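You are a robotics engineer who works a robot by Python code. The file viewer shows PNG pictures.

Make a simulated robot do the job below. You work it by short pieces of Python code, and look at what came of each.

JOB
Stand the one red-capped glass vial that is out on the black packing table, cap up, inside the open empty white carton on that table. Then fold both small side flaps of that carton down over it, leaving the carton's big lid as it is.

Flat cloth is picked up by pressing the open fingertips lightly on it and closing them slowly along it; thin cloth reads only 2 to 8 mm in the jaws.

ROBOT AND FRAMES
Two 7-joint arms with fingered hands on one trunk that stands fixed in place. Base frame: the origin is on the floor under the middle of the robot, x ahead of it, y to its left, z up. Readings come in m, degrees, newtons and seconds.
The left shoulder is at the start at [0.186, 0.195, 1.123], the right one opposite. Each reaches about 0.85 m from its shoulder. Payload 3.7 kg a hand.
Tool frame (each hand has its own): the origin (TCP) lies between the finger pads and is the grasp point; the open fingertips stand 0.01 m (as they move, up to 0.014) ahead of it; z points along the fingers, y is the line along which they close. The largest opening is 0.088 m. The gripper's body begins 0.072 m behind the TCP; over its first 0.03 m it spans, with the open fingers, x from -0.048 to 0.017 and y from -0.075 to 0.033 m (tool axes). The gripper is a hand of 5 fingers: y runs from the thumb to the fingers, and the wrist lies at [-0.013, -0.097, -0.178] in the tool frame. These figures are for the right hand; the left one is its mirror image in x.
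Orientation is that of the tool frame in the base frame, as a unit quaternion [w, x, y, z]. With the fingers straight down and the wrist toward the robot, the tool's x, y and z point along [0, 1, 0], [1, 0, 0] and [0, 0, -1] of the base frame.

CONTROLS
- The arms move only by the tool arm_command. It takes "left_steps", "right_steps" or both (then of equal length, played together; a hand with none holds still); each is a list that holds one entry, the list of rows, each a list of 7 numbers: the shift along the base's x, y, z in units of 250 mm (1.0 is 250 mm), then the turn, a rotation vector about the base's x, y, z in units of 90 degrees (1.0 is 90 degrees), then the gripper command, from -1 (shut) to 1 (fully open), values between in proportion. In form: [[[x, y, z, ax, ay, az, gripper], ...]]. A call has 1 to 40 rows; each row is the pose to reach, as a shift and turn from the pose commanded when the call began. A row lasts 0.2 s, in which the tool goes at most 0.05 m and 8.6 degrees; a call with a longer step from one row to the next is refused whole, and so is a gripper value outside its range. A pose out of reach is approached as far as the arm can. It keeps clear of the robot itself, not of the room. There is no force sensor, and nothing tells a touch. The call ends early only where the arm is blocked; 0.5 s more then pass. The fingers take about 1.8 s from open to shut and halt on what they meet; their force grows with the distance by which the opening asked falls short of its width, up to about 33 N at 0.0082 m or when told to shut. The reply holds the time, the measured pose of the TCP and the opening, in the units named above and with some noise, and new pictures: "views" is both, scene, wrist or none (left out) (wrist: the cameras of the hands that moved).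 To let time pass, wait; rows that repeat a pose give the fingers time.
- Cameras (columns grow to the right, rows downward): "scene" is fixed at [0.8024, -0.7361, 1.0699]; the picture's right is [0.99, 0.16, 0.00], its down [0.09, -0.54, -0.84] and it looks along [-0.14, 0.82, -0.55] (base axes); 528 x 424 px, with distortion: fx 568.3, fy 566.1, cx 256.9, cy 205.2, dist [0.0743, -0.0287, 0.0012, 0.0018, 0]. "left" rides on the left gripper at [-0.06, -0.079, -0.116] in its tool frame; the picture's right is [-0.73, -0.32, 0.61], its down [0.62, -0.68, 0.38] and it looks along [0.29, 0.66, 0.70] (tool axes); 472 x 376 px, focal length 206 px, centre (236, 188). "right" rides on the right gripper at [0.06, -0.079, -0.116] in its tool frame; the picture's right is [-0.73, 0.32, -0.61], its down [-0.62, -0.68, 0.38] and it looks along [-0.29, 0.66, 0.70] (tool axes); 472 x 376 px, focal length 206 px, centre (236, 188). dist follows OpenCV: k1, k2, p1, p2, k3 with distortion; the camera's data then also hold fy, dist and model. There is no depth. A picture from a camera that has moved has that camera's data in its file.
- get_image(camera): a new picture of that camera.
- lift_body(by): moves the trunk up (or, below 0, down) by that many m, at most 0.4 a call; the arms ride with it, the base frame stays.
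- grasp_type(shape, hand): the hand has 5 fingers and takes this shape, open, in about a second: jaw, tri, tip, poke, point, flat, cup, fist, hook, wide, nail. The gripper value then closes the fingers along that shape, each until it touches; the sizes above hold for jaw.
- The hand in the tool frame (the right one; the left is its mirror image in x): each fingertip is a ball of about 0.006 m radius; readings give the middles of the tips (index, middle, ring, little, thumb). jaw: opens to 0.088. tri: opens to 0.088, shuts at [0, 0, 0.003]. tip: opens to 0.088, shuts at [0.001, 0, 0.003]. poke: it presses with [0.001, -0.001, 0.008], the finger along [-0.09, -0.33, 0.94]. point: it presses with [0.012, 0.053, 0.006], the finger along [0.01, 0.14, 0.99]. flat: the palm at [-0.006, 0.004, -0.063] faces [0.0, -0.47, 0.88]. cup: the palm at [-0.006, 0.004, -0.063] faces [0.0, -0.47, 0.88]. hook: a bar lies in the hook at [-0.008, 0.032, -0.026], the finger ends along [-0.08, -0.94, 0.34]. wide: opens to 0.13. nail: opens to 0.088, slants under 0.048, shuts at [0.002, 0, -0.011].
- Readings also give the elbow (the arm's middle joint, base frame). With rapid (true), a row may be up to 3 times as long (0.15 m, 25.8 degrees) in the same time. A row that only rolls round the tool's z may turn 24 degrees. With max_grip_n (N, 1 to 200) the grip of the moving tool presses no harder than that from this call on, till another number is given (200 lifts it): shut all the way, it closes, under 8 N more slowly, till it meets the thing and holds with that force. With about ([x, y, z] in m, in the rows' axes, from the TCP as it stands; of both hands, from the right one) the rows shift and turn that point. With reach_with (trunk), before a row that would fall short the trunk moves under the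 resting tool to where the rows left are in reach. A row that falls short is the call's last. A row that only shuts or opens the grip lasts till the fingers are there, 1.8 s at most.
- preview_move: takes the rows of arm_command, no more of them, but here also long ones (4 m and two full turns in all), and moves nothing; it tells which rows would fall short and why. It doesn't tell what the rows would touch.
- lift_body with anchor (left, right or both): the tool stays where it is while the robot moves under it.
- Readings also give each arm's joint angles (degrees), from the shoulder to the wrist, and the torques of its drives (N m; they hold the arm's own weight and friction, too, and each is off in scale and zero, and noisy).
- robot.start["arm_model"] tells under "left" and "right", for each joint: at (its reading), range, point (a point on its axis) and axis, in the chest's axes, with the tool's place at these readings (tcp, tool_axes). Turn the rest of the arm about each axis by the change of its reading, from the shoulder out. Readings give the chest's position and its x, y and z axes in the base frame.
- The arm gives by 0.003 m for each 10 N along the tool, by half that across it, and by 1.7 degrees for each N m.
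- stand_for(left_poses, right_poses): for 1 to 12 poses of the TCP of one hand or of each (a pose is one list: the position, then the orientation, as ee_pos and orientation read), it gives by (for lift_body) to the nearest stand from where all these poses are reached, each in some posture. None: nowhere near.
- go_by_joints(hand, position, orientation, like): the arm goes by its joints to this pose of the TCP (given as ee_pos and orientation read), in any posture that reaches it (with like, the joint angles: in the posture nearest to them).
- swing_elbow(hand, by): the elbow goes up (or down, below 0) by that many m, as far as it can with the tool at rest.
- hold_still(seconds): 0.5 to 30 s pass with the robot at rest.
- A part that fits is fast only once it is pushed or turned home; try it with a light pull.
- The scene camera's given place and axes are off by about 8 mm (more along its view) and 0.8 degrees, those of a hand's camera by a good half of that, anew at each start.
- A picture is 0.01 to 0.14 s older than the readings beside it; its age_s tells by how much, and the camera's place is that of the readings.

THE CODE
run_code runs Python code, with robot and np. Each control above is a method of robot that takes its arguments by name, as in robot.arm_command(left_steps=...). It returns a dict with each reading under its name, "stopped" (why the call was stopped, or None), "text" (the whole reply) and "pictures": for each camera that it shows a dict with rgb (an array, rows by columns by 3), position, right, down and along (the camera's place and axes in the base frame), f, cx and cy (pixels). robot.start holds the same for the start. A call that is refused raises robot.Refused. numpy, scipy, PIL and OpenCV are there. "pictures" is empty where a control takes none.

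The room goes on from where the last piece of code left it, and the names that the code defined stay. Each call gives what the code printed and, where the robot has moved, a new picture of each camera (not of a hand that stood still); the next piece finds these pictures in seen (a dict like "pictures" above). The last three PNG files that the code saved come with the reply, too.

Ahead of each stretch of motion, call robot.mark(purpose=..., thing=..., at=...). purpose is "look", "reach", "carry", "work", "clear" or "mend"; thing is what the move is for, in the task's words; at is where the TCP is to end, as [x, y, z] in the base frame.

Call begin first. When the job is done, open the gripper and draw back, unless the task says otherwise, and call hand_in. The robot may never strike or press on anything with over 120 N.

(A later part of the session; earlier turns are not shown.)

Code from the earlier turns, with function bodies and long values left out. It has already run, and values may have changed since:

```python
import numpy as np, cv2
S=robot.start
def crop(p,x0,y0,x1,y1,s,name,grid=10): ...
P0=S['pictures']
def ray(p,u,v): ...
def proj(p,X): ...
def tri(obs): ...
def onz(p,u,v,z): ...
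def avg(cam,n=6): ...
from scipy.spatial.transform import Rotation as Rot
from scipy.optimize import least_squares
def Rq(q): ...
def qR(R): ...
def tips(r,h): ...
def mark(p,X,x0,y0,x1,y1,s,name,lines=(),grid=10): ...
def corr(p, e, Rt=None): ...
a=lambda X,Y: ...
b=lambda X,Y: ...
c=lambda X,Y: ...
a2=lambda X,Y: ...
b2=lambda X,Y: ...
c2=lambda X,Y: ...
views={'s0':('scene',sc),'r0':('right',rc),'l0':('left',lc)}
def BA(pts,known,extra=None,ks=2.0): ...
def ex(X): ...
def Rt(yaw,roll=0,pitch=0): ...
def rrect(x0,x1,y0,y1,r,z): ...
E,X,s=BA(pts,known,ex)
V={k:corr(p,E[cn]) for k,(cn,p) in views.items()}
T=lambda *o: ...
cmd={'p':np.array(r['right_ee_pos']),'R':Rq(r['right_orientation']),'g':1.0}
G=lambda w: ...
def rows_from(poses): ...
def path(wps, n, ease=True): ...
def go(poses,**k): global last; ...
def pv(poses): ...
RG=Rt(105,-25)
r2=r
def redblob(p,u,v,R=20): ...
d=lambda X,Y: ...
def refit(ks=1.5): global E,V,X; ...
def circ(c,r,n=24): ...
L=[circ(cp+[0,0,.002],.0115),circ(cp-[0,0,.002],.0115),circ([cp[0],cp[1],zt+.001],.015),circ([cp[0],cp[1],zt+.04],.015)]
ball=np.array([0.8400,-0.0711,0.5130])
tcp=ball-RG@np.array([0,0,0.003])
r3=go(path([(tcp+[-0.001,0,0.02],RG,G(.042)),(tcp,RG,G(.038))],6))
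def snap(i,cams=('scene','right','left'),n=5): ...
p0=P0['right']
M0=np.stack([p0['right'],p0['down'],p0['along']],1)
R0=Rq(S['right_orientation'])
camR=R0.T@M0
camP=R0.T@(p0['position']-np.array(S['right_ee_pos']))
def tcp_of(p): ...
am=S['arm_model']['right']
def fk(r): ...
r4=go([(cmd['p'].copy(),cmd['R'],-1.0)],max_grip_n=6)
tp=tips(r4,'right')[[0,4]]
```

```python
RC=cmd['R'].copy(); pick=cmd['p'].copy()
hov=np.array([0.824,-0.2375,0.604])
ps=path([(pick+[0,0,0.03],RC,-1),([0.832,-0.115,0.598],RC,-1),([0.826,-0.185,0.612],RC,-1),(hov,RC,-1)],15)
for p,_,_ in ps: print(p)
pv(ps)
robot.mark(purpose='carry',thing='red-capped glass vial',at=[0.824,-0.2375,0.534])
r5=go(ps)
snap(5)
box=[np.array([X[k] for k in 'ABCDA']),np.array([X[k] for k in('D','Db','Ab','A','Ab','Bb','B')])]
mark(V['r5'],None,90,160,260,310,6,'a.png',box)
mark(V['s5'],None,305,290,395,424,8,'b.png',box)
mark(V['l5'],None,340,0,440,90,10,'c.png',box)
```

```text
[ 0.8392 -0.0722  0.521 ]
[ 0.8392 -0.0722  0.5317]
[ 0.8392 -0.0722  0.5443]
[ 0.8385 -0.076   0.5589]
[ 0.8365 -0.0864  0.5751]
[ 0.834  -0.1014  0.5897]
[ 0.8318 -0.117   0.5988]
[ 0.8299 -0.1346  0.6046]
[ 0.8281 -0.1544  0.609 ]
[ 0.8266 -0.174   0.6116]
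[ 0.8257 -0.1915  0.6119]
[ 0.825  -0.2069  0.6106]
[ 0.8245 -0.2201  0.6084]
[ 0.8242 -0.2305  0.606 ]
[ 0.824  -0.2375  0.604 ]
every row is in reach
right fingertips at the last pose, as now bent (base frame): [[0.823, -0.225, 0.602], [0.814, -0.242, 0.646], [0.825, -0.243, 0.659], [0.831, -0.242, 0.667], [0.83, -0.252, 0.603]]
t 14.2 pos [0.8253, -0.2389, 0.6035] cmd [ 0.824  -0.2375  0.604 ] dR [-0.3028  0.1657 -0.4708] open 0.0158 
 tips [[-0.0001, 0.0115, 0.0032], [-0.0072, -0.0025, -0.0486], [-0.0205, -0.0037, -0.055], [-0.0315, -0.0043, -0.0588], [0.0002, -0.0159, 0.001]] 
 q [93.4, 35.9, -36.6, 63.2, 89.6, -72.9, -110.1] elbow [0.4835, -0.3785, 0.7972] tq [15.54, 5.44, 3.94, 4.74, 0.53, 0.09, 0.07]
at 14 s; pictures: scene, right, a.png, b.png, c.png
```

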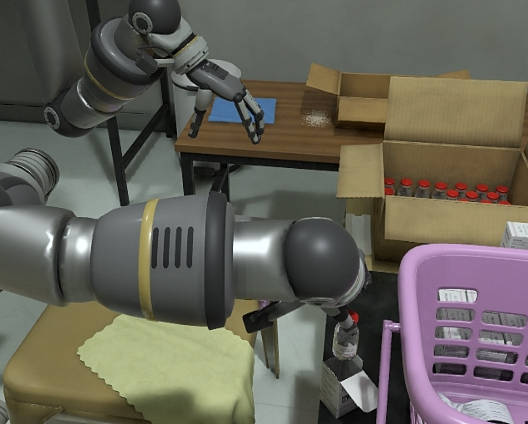

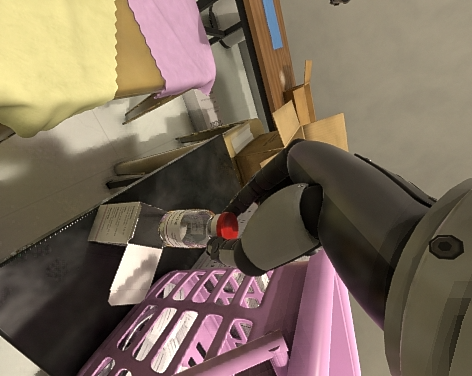

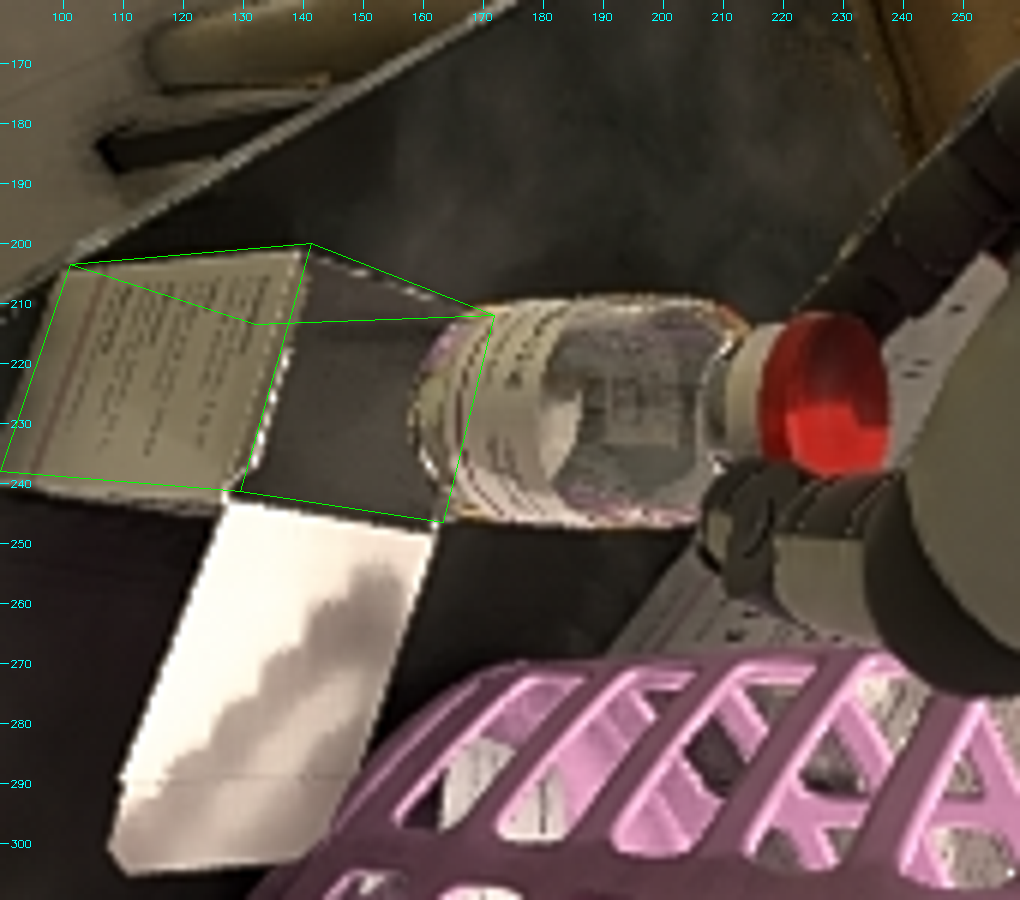

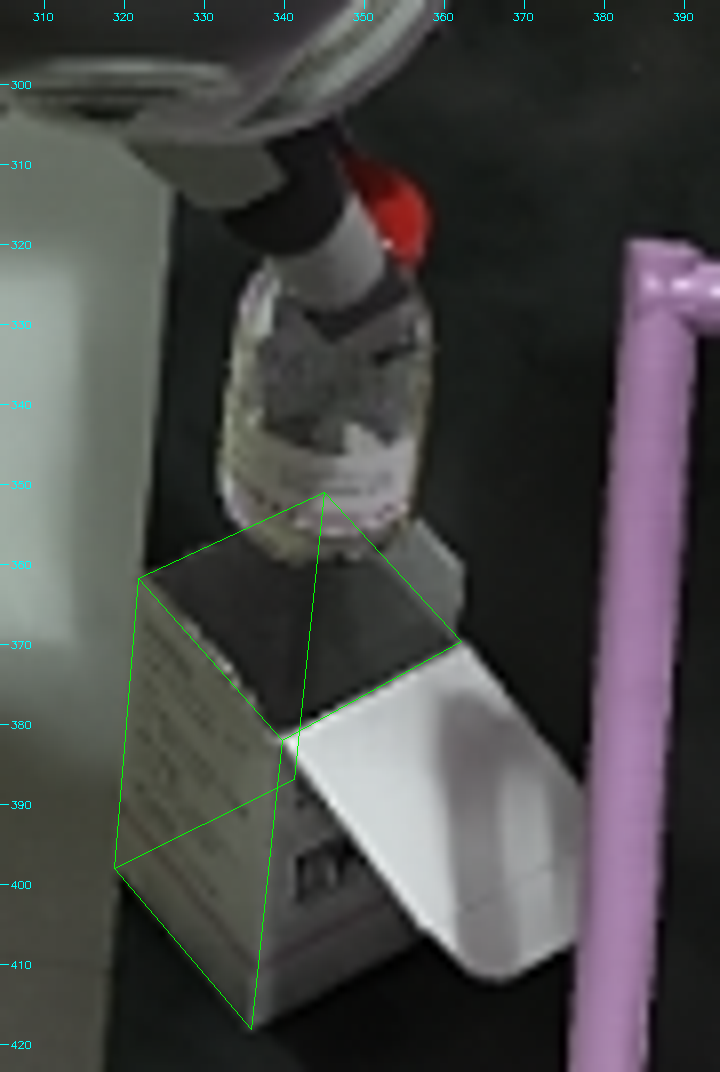

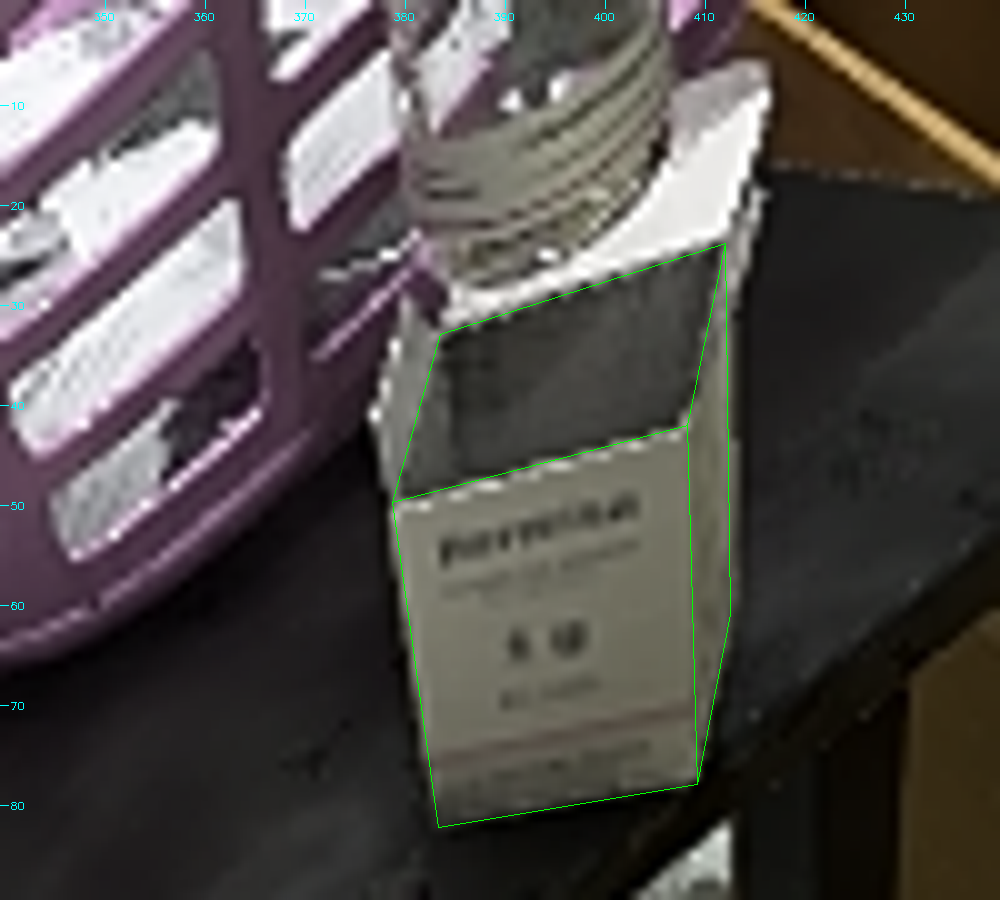

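```python
def px(s,x0,y0): return lambda X,Y:(X/s+x0-.5,Y/s+y0-.5)
fr,fs,fl=px(6,90,160),px(8,305,290),px(10,340,0)
def boxpts(b):
    cx,cy,yaw,w,d,z0,z1=b
    ex_=np.array([np.cos(yaw),np.sin(yaw),0]);ey_=np.array([-np.sin(yaw),np.cos(yaw),0]);c=np.array([cx,cy,0])
    o={}
    for k,(i,j) in dict(A=(-1,1),B=(1,1),C=(1,-1),D=(-1,-1)).items():
        o[k]=c+i*w/2*ex_+j*d/2*ey_+[0,0,z1];o[k+'b']=c+i*w/2*ex_+j*d/2*ey_+[0,0,z0]
    return o
obs={'r5':{'A':fr(299,251),'D':fr(227,500),'C':fr(437,535),'Ab':fr(68,265)},
's5':{'A':fs(138,578),'D':fs(283,739),'C':fs(463,641),'Db':fs(252,1028),'Ab':fs(115,868),'B':a(275,548)[1:]},
'l5':{'A':fl(690,427),'B':fl(394,505),'C':fl(441,332),'D':fl(727,243),'Ab':fl(699,783),'Bb':fl(438,829)}}
sil={'r5':[fr(*q) for q in[(500,301),(600,294),(660,293),(500,525),(600,528),(660,527),(410,420),(425,360),(420,475)]],
's5':[fs(*q) for q in[(229,350),(220,450),(433,370),(420,480),(325,563),(250,542),(390,542)]],
'l5':[fl(*q) for q in[(388,20),(412,200),(672,30),(672,130),(490,287),(580,255),(640,205)]]}
def sdf_ray(o,d,b0,ax,rad,h0,h1,rr=.003):
    t0=(b0-o)@d;t=t0+np.linspace(-.08,.08,801)
    P=o+t[:,None]*d-b0;h=P@ax;q=np.linalg.norm(P-h[:,None]*ax,axis=1)
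    dx=q-(rad-rr);dz=np.abs(h-(h0+h1)/2)-((h1-h0)/2-rr)
    return (np.hypot(np.maximum(dx,0),np.maximum(dz,0))+np.minimum(np.maximum(dx,dz),0)-rr).min()
def fitv(obs,sil,b0,capobs):
    ks=list(obs)
    def un(x):
        ax=np.r_[x[10:12],1];ax/=np.linalg.norm(ax)
        return x[:7],x[7:10],ax,x[12],{k:corr(V[k],x[13+6*i:19+6*i]) for i,k in enumerate(ks)}
    def res(x):
        b,v,ax,rad,W=un(x);B=boxpts(b);r=[]
        for k in ks:
            for n,q in obs[k].items(): r+=list((proj(W[k],B[n])[0]-q)/.5)
            for q in sil.get(k,[]): r.append(sdf_ray(*ray(W[k],*q),v,ax,rad,0,.06)/.0005)
        for k,q in capobs: r+=list((proj(W[k],v+ax*.058)[0]-q)/.7)
        r+=list(x[13:]/np.tile([.001]*3+[.003]*3,len(ks)))
        r+=[(b[5]-.4558)/.001,(b[0]-.825)/.001,(b[1]+.2383)/.001]
        return np.array(r)
    s=least_squares(res,np.r_[.825,-.2383,.7,.0355,.035,.4558,.524,b0,0,0,.015,np.zeros(6*len(ks))],x_scale=.001,diff_step=None,loss='soft_l1')
    return un(s.x)+(s,)
bx,vb,ax,rad,W,s=fitv(obs,sil,[.825,-.238,.547],[('r5',fr(824,400)),('s5',(350.3,316.0))])
print('box',bx,np.degrees(bx[2]),'vial bottom',vb,'axis',ax,'r',rad,'cap',vb+ax*.058,s.cost)
def vl(v,ax,rad=.015):
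    return [circ(v+ax*h,r_)+np.outer(-(circ([0,0,0],r_)@ax),[0,0,1]) for h,r_ in[(.002,rad),(.038,rad),(.056,.0115),(.06,.0115)]]
B=boxpts(bx);box=[np.array([B[k] for k in 'ABCDA']),np.array([B[k] for k in('D','Db','Ab','A','Ab','Bb','B')])]
mark(W['r5'],None,90,180,260,270,6,'a.png',box+vl(vb,ax,rad))
mark(W['s5'],None,305,290,395,424,7,'b.png',box+vl(vb,ax,rad))
mark(W['l5'],None,360,0,430,90,10,'c.png',box+vl(vb,ax,rad))
```

```text
box [ 0.8252 -0.2389  0.6997  0.0356  0.0356  0.4556  0.5232] 40.09189558603024 vial bottom [ 0.8261 -0.2397  0.5492] axis [-0.0155  0.014   0.9998] r 0.014746720432128765 cap [ 0.8252 -0.2388  0.6072] 16.930488462768146
at 14 s; pictures: a.png, b.png, c.png
```

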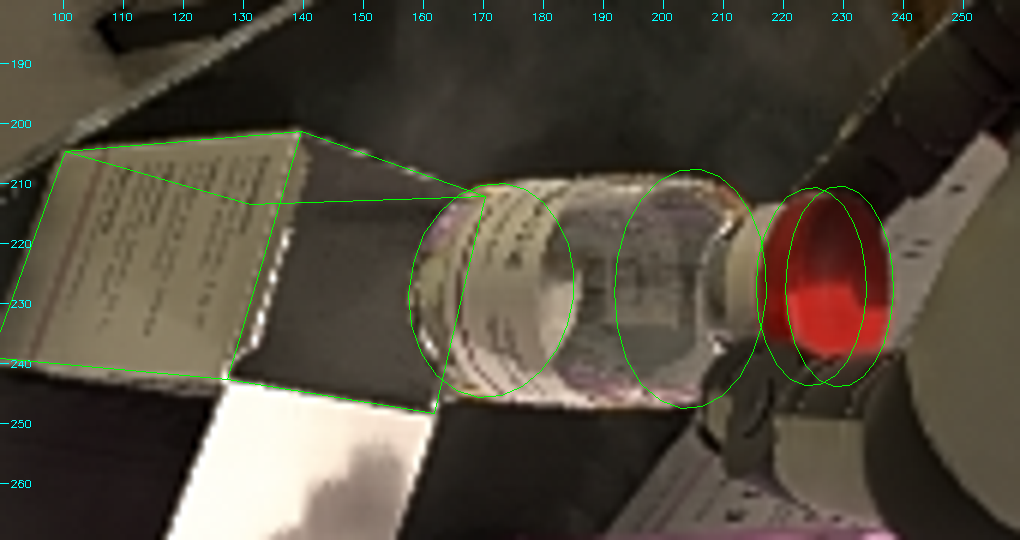

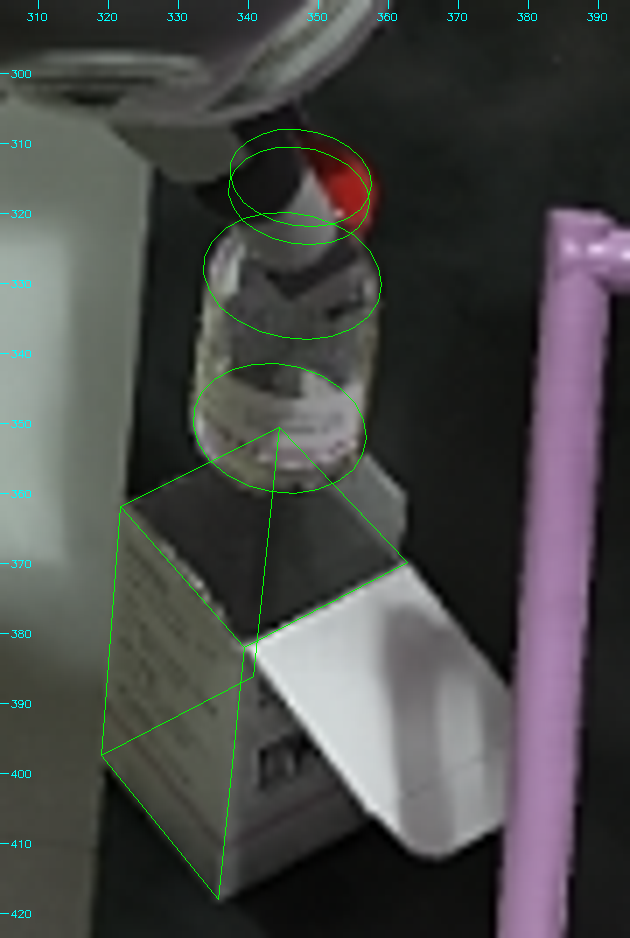

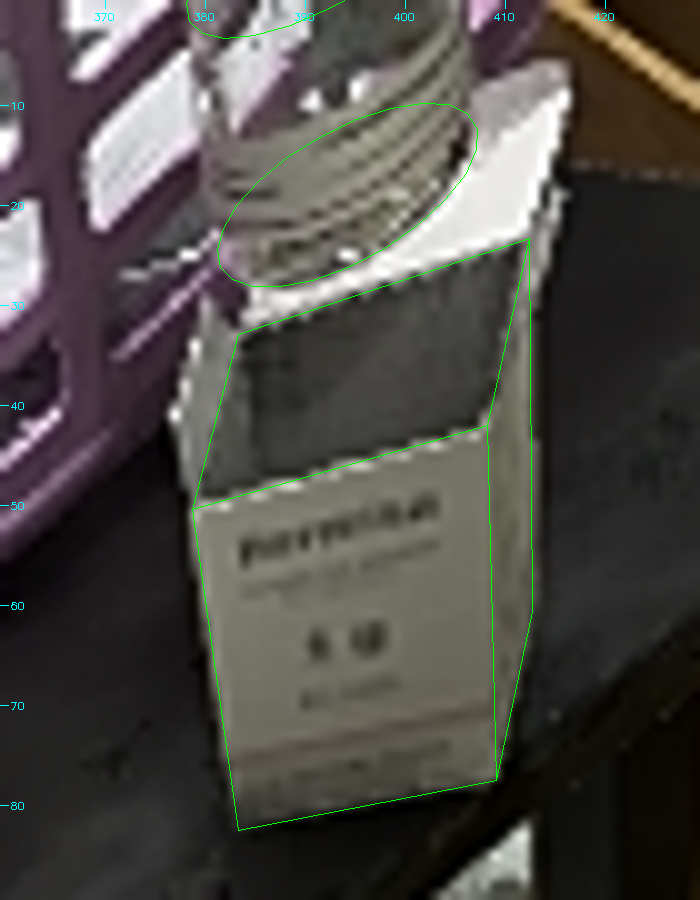

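```python
robot.mark(purpose='carry',thing='red-capped glass vial',at=[0.8233,-0.2369,0.5325])
r6=go(path([([0.8233,-0.2369,0.579],RC,-1)],4))
snap(6)
dv=np.array([-.0007,.0006,-.025])
mark(V['r6'],None,100,180,260,270,6,'a.png')
mark(W['s5']|{'rgb':V['s6']['rgb']},None,305,310,385,424,8,'b.png',vl(vb+dv,ax,rad)[:1]+box[:1])
mark(W['l5']|{'rgb':V['l6']['rgb']},None,360,0,430,90,10,'c.png',vl(vb+dv,ax,rad)[:1]+box[:1])
```

```text
t 15.4 pos [0.8236, -0.2364, 0.58] cmd [ 0.8233 -0.2369  0.579 ] dR [-0.1673  0.1836 -0.5572] open 0.0158 
 tips [[-0.0001, 0.0115, 0.0032], [-0.0072, -0.0025, -0.0486], [-0.0205, -0.0037, -0.055], [-0.0315, -0.0043, -0.0588], [0.0002, -0.0159, 0.001]] 
 q [92.3, 34.2, -36.6, 59.8, 89.2, -71.5, -113.3] elbow [0.4785, -0.3669, 0.7892] tq [15.32, 5.56, 4.04, 4.63, 0.54, 0.22, 0.05]
at 15 s; pictures: scene, right, a.png, b.png, c.png
```

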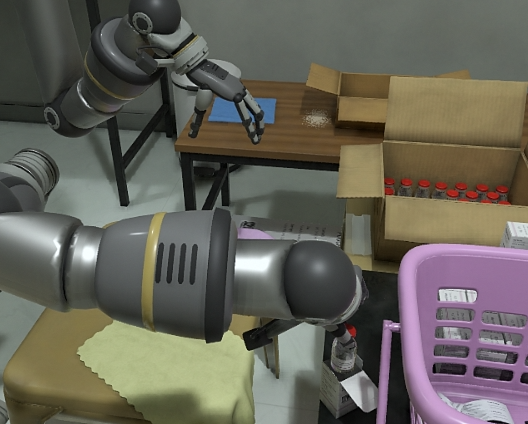

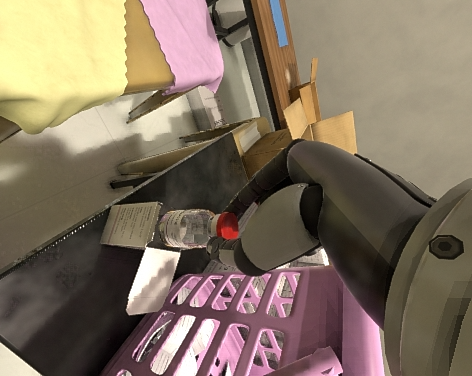

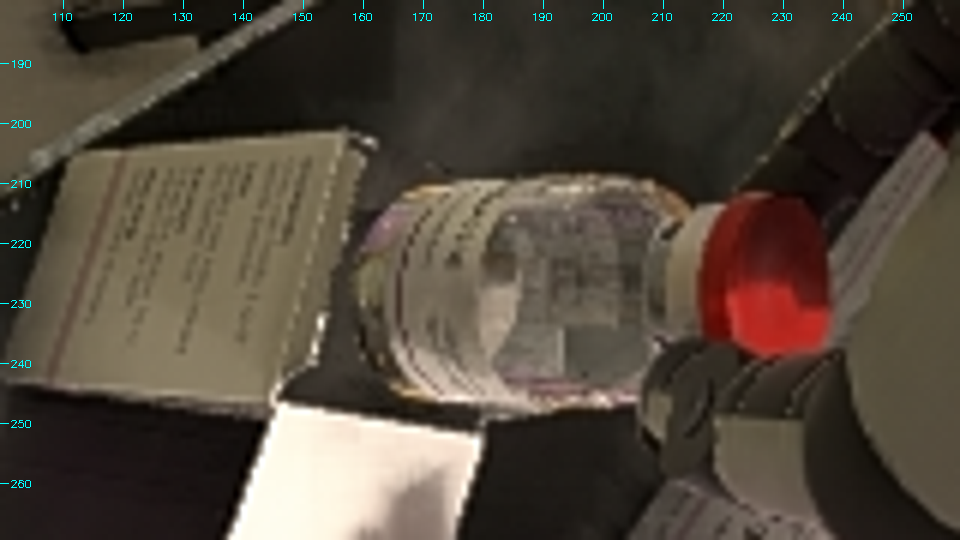

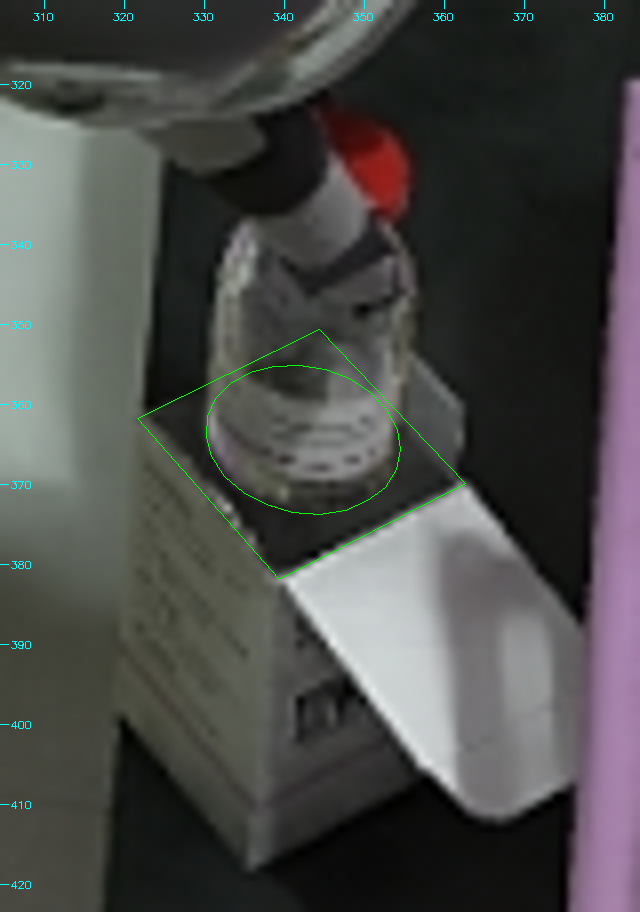

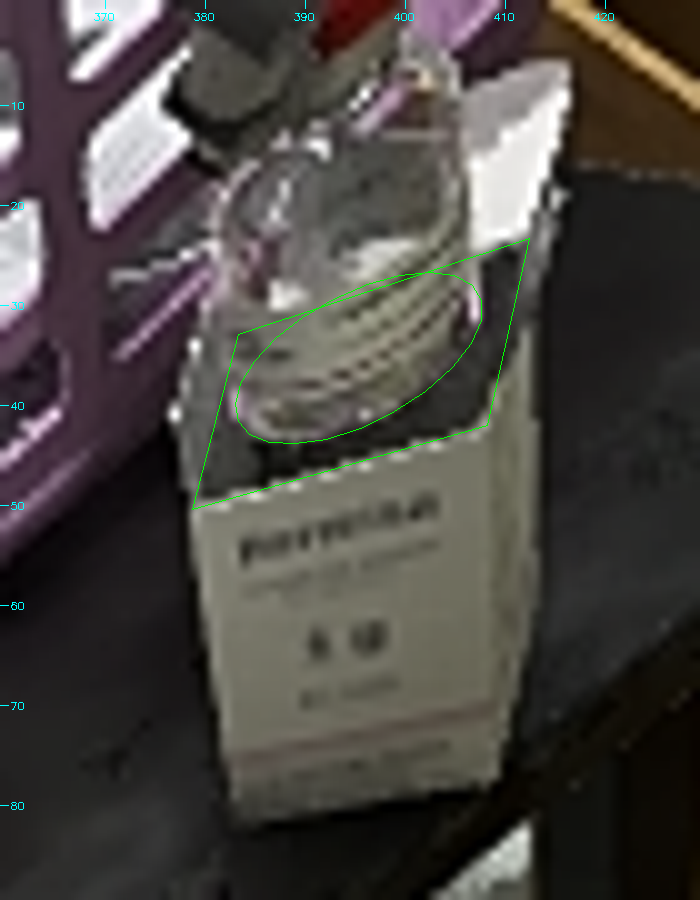

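```python
r7=go(path([([0.8236,-0.2373,0.5325],RC,-1)],8))
snap(7)
tp=tips(r7,'right')[[0,4]];print(tp)
mark(V['r7'],None,120,170,280,290,6,'a.png')
mark(W['s5']|{'rgb':V['s7']['rgb']},tp,305,330,385,424,9,'b.png',box)
mark(W['l5']|{'rgb':V['l7']['rgb']},tp,360,0,430,90,10,'c.png',box)
```

```text
t 17.2 pos [0.825, -0.2361, 0.5325] cmd [ 0.8236 -0.2373  0.5325] dR [-0.3028  0.1657 -0.4708] open 0.0158 
 tips [[-0.0001, 0.0115, 0.0032], [-0.0072, -0.0025, -0.0486], [-0.0205, -0.0037, -0.055], [-0.0315, -0.0043, -0.0588], [0.0002, -0.0159, 0.001]] 
 q [92.0, 29.9, -36.4, 49.9, 88.9, -69.3, -121.4] elbow [0.4911, -0.3444, 0.7762] tq [15.27, 4.47, 3.17, 4.71, 0.48, 0.13, 0.02]
[[ 0.8235 -0.2246  0.5296]
 [ 0.8292 -0.2514  0.5316]]
at 17 s; pictures: scene, right, a.png, b.png, c.png
```

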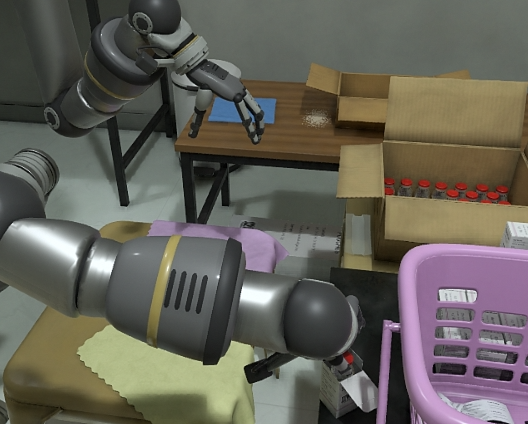

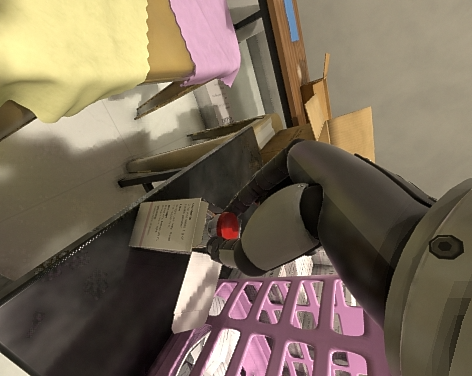

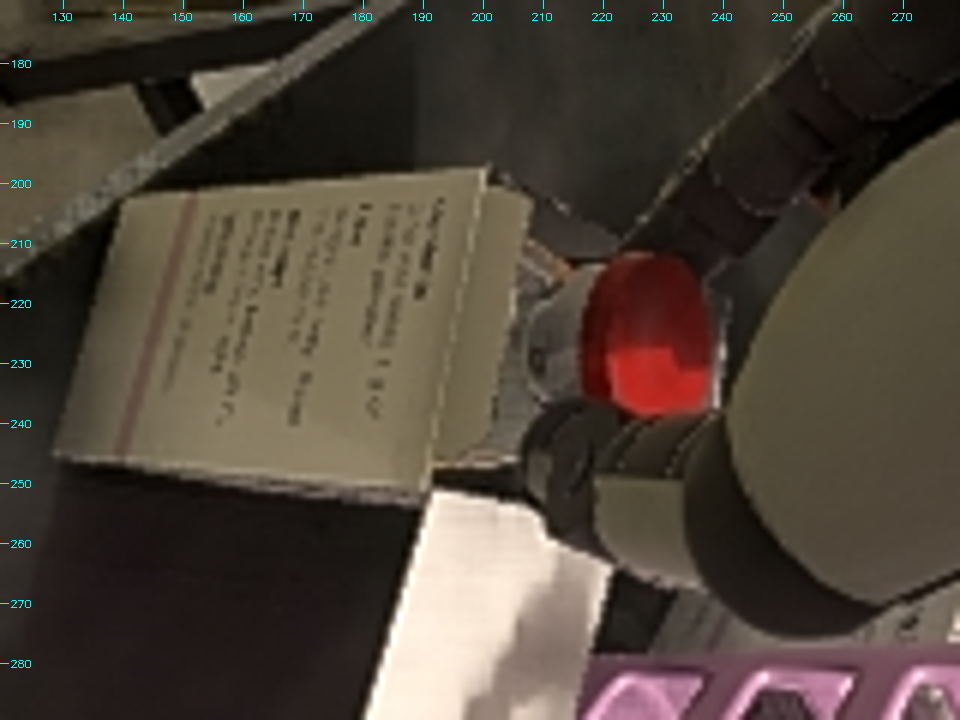

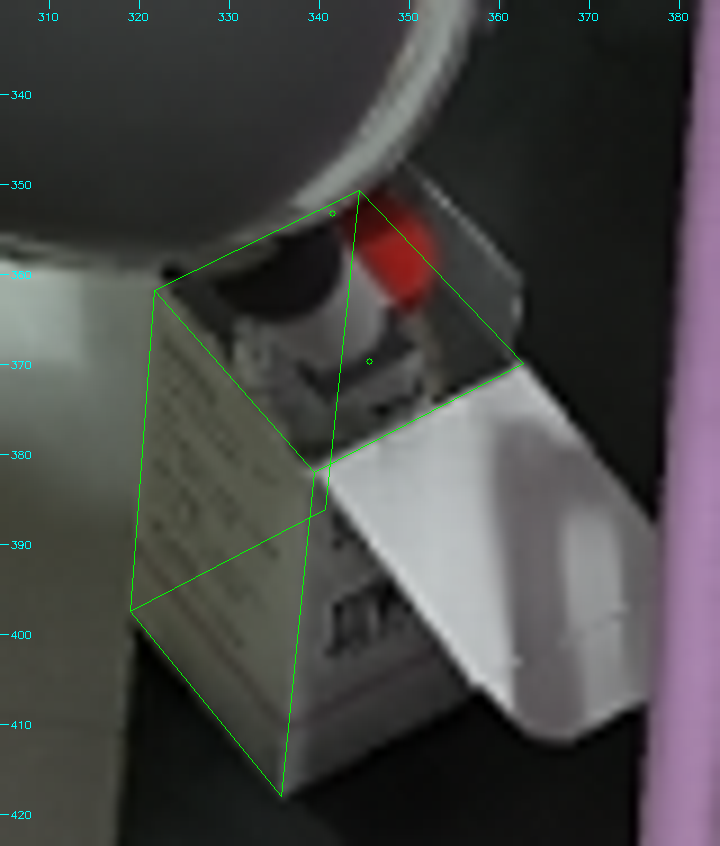

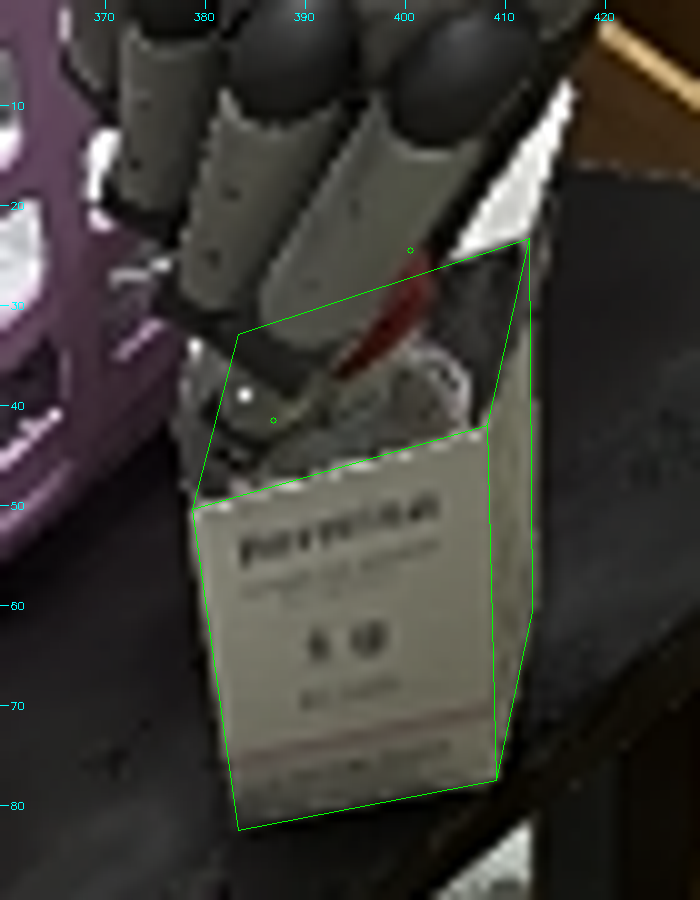

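```python
robot.mark(purpose='clear',thing='red-capped glass vial',at=list(cmd['p']))
r8=go([(cmd['p'].copy(),RC,G(.027))])
snap(8)
tp=tips(r8,'right')[[0,4]];print(tp)
mark(V['r8'],None,120,170,280,290,6,'a.png')
mark(W['s5']|{'rgb':V['s8']['rgb']},tp,305,330,385,424,9,'b.png',box)
mark(W['l5']|{'rgb':V['l8']['rgb']},tp,360,0,430,90,10,'c.png',box)
```

```text
t 18.7 pos [0.8248, -0.2364, 0.5326] cmd [ 0.8236 -0.2373  0.5325] dR [-0.3028  0.1657 -0.4708] open 0.0296 
 tips [[0.0005, 0.0196, 0.003], [-0.0072, -0.0025, -0.0486], [-0.0205, -0.0037, -0.055], [-0.0315, -0.0043, -0.0588], [-0.0003, -0.0234, 0.0019]] 
 q [92.0, 30.0, -36.4, 50.0, 88.8, -69.3, -121.3] elbow [0.4911, -0.3444, 0.7762] tq [15.33, 4.28, 2.92, 4.27, 0.49, 0.07, 0.04]
[[ 0.8207 -0.2172  0.5296]
 [ 0.8317 -0.2588  0.5311]]
at 19 s; pictures: scene, right, a.png, b.png, c.png
```

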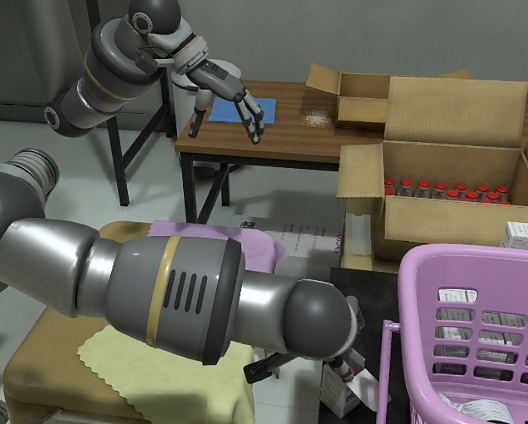

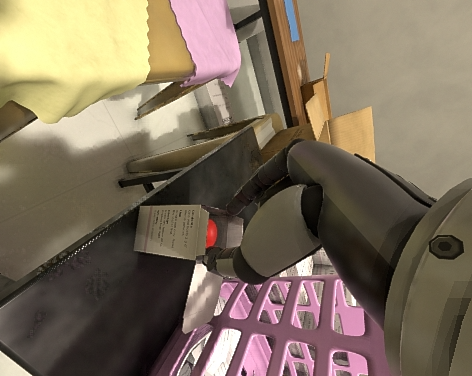

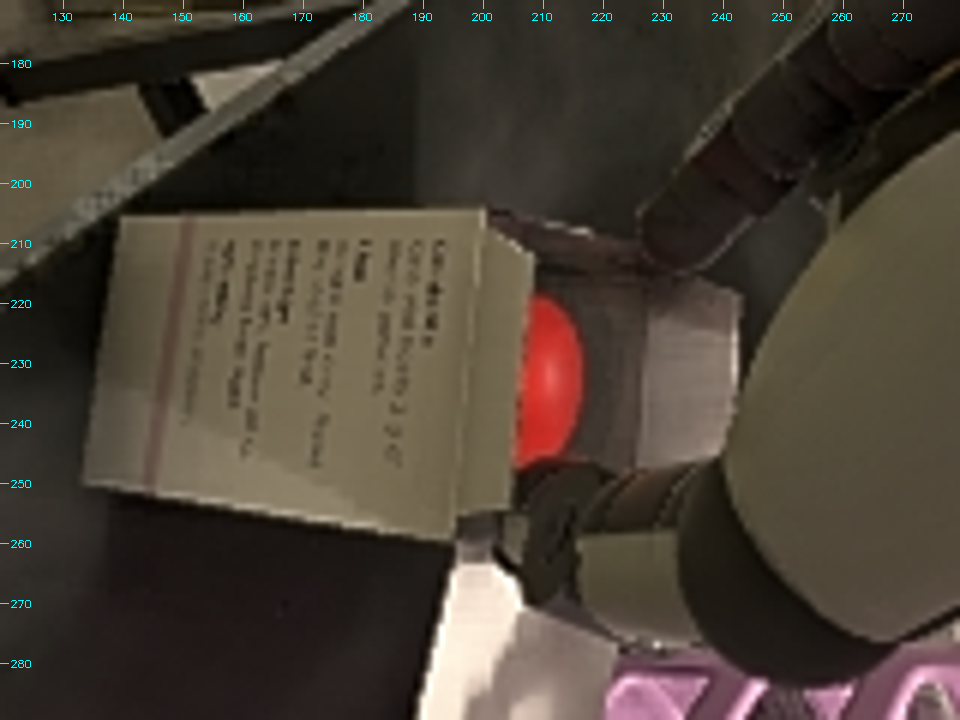

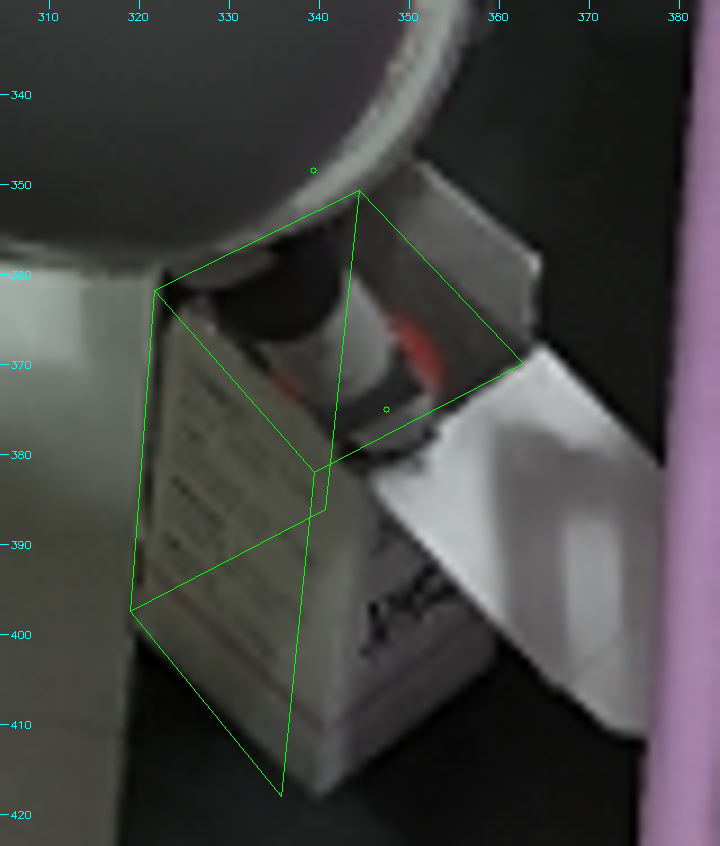

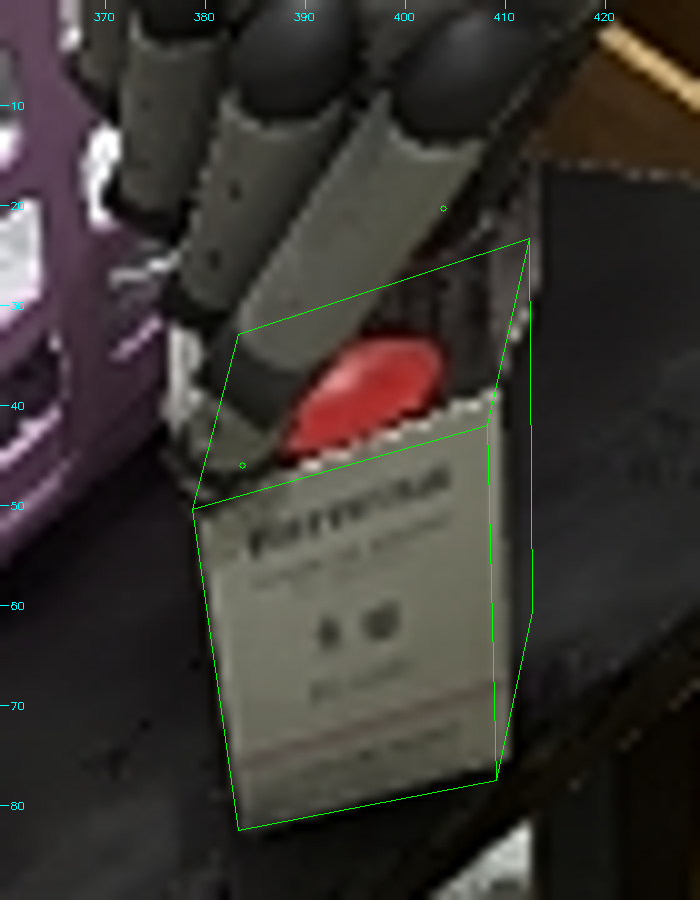

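```python
fr,fs,fl=px(6,120,170),px(9,305,330),px(10,360,0)
V['s8c']=W['s5']|{'rgb':V['s8']['rgb']};V['l8c']=W['l5']|{'rgb':V['l8']['rgb']}
def flap(b,side,ang,L=.0145,t0=.0045,t1=.003):
    # side +1: BC, -1: AD ; ang from upright, outward positive
    B=boxpts(b);p,q=(B['B'],B['C']) if side>0 else (B['A'],B['D'])
    n=side*np.array([np.cos(b[2]),np.sin(b[2]),0]);u=(q-p)/np.linalg.norm(q-p);d=n*np.sin(ang)+np.array([0,0,np.cos(ang)])
    return np.array([p,p+u*t0+d*L,q-u*t1+d*L,q])
obs={'r8':{'A':fr(485,209),'D':fr(455,541),'Ab':fr(120,217),'Db':fr(82,484),'f-1':fr(533,256),'f-2':fr(509,509),'f+1':fr(741,294)},
's8c':{'C':fs(541,343),'Db':fs(318,797),'Ab':fs(143,620),'f+2':fs(541,259),'f+1':fs(420,158)},
'l8c':{'A':fl(497,388),'Ab':fl(510,757),'Bb':fl(240,822)}}
def fitb(obs,x0):
    ks=list(obs)
    def un(x):
        b=np.r_[x[:3],bx[3:]]
        B=boxpts(b)
        for sgn,nm,an in((-1,'f-',x[3]),(1,'f+',x[4])):
            F=flap(b,sgn,an,*x[5:8]);B[nm+'1'],B[nm+'2']=F[1],F[2]
        return b,B,{k:corr(V[k],x[8+6*i:14+6*i]) for i,k in enumerate(ks)}
    def res(x):
        b,B,W=un(x);r=[]
        for k in ks:
            for n,q in obs[k].items(): r+=list((proj(W[k],B[n])[0]-q)/.5)
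        r+=list(x[8:]/np.concatenate([([.0002]*3+[.0005]*3 if k.endswith('c') else [.0015]*3+[.006]*3) for k in ks]))
        r+=list((x[5:8]-x0[5:8])/.002)+list((x[3:5]-x0[3:5])/1.)
        return np.array(r)
    s=least_squares(res,np.r_[x0,np.zeros(6*len(ks))],x_scale=.001,loss='soft_l1')
    print('centre',s.x[:2],'yaw',np.degrees(s.x[2]),'flaps',np.degrees(s.x[3:5]),s.x[5:8],'cost',s.cost)
    return un(s.x)+(s.x,)
b8,B8,W8,x8=fitb(obs,np.array([.828,-.239,.83,.35,.35,.0145,.0045,.003]))
def wire(b,x):
    B=boxpts(b);return [np.array([B[k] for k in 'ABCDA']),np.array([B[k] for k in('D','Db','Ab','A','Ab','Bb','B')]),flap(b,-1,x[3],*x[5:8]),flap(b,1,x[4],*x[5:8])]
mark(W8['r8'],None,120,170,280,290,6,'a.png',wire(b8,x8))
mark(W8['s8c'],None,305,330,385,424,8,'b.png',wire(b8,x8))
print(tri([(W8['r8'],*fr(530,383)),(W8['l8c'],*fl(365,400))]))
```

```text
centre [ 0.8276 -0.2392] yaw 47.99372971777715 flaps [21.9737 17.3028] [0.0117 0.0063 0.004 ] cost 17.091701482671727
(array([ 0.8272, -0.2409,  0.5174]), [array([-1.1, -0.7]), array([-0.4, -0.4])])
at 19 s; pictures: a.png, b.png
```

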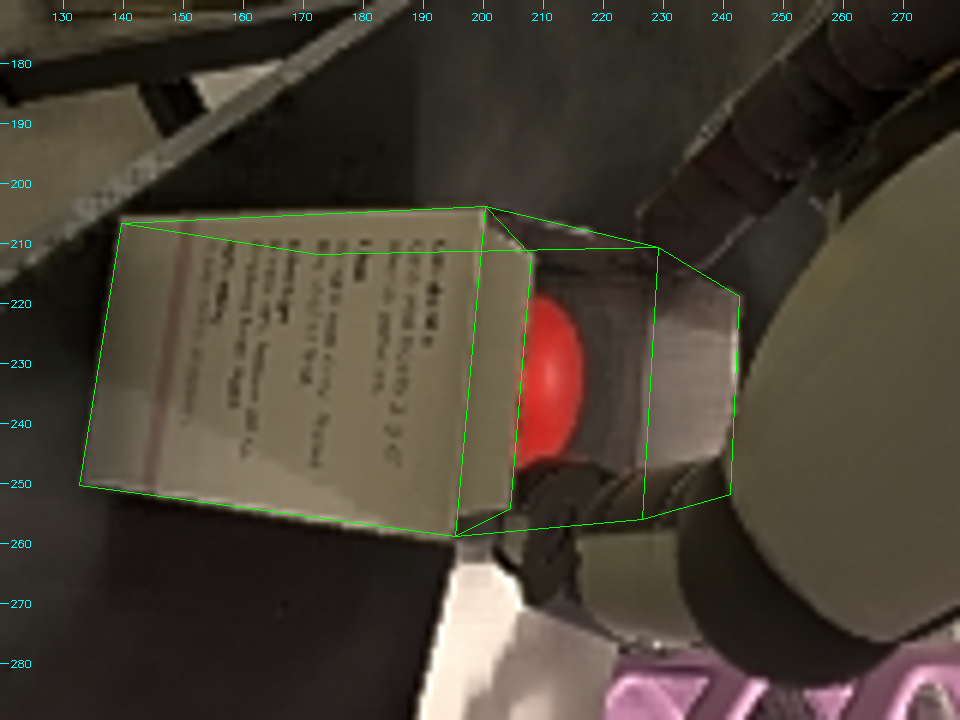

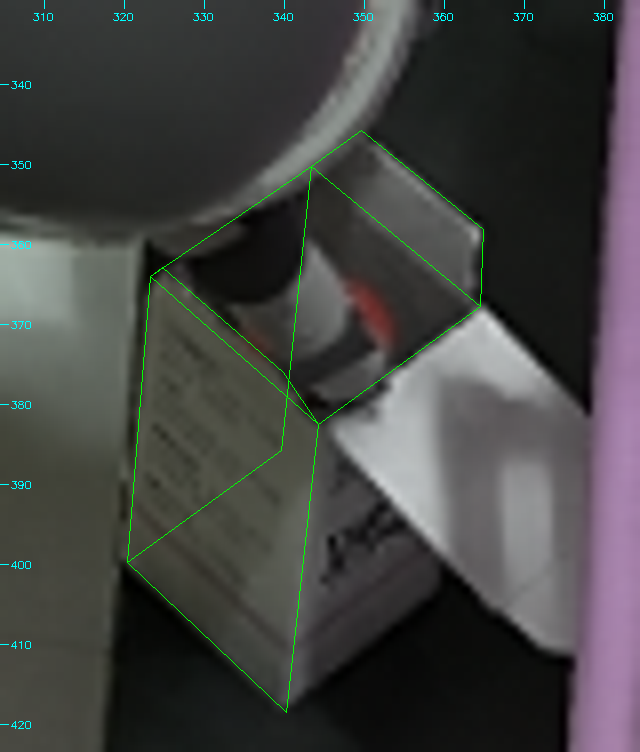

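```python
RF=Rt(48,-25); C0=np.array([.8276,-.2392]); rim=.5232
pre=np.array([C0[0],C0[1]+.0003,rim+.010+.0023])
p0_=cmd['p'].copy()
ps=[]
zs=[.540,.549,.554,.555,.555,.555,.554,.552,.548,.543,.5385,pre[2]]
ya=[105,104,99,92,84,76,68,60,53.5,49.5,48,48]
op=[.029,.032,.040,.048,.054,.057,.057,.057,.057,.057,.057,.057]
fx=[0,0,.1,.25,.4,.6,.8,.9,1,1,1,1]
for z,y_,o,f in zip(zs,ya,op,fx):
    p=p0_+(pre-p0_)*f;p[2]=z;ps.append((p,Rt(y_,-25),G(o)))
pv(ps)
robot.mark(purpose='reach',thing='both small side flaps of the carton',at=list(pre))
r9=go(ps)
snap(9)
tp=tips(r9,'right')[[0,4]];print(tp)
V['s9c']=W['s5']|{'rgb':V['s9']['rgb']};V['l9c']=W['l5']|{'rgb':V['l9']['rgb']}
mark(V['r9'],tp,120,160,290,310,6,'a.png',wire(b8,x8))
mark(V['s9c'],tp,300,320,390,424,9,'b.png',wire(b8,x8))
mark(V['l9c'],tp,355,0,435,90,10,'c.png',wire(b8,x8))
```

```text
every row is in reach
right fingertips at the last pose, as now bent (base frame): [[0.842, -0.225, 0.533], [0.817, -0.23, 0.583], [0.823, -0.238, 0.595], [0.828, -0.243, 0.602], [0.814, -0.256, 0.534]]
t 21.5 pos [0.8283, -0.2376, 0.5353] cmd [ 0.8276 -0.2389  0.5355] dR [ 0.2915  0.1235 -0.2224] open 0.0563 
 tips [[0.0003, 0.034, 0.0035], [-0.0067, -0.0039, -0.0402], [-0.0212, -0.0062, -0.0465], [-0.0308, -0.0078, -0.0519], [-0.0018, -0.0344, 0.0042]] 
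 q [77.2, 33.1, -34.4, 80.0, 38.1, -44.0, -33.3] elbow [0.4269, -0.363, 0.7383] tq [12.36, 4.53, 3.79, 4.75, 0.12, 0.61, 0.0]
[[ 0.852  -0.2132  0.5321]
 [ 0.8077 -0.2653  0.5322]]
at 22 s; pictures: scene, right, a.png, b.png, c.png
```

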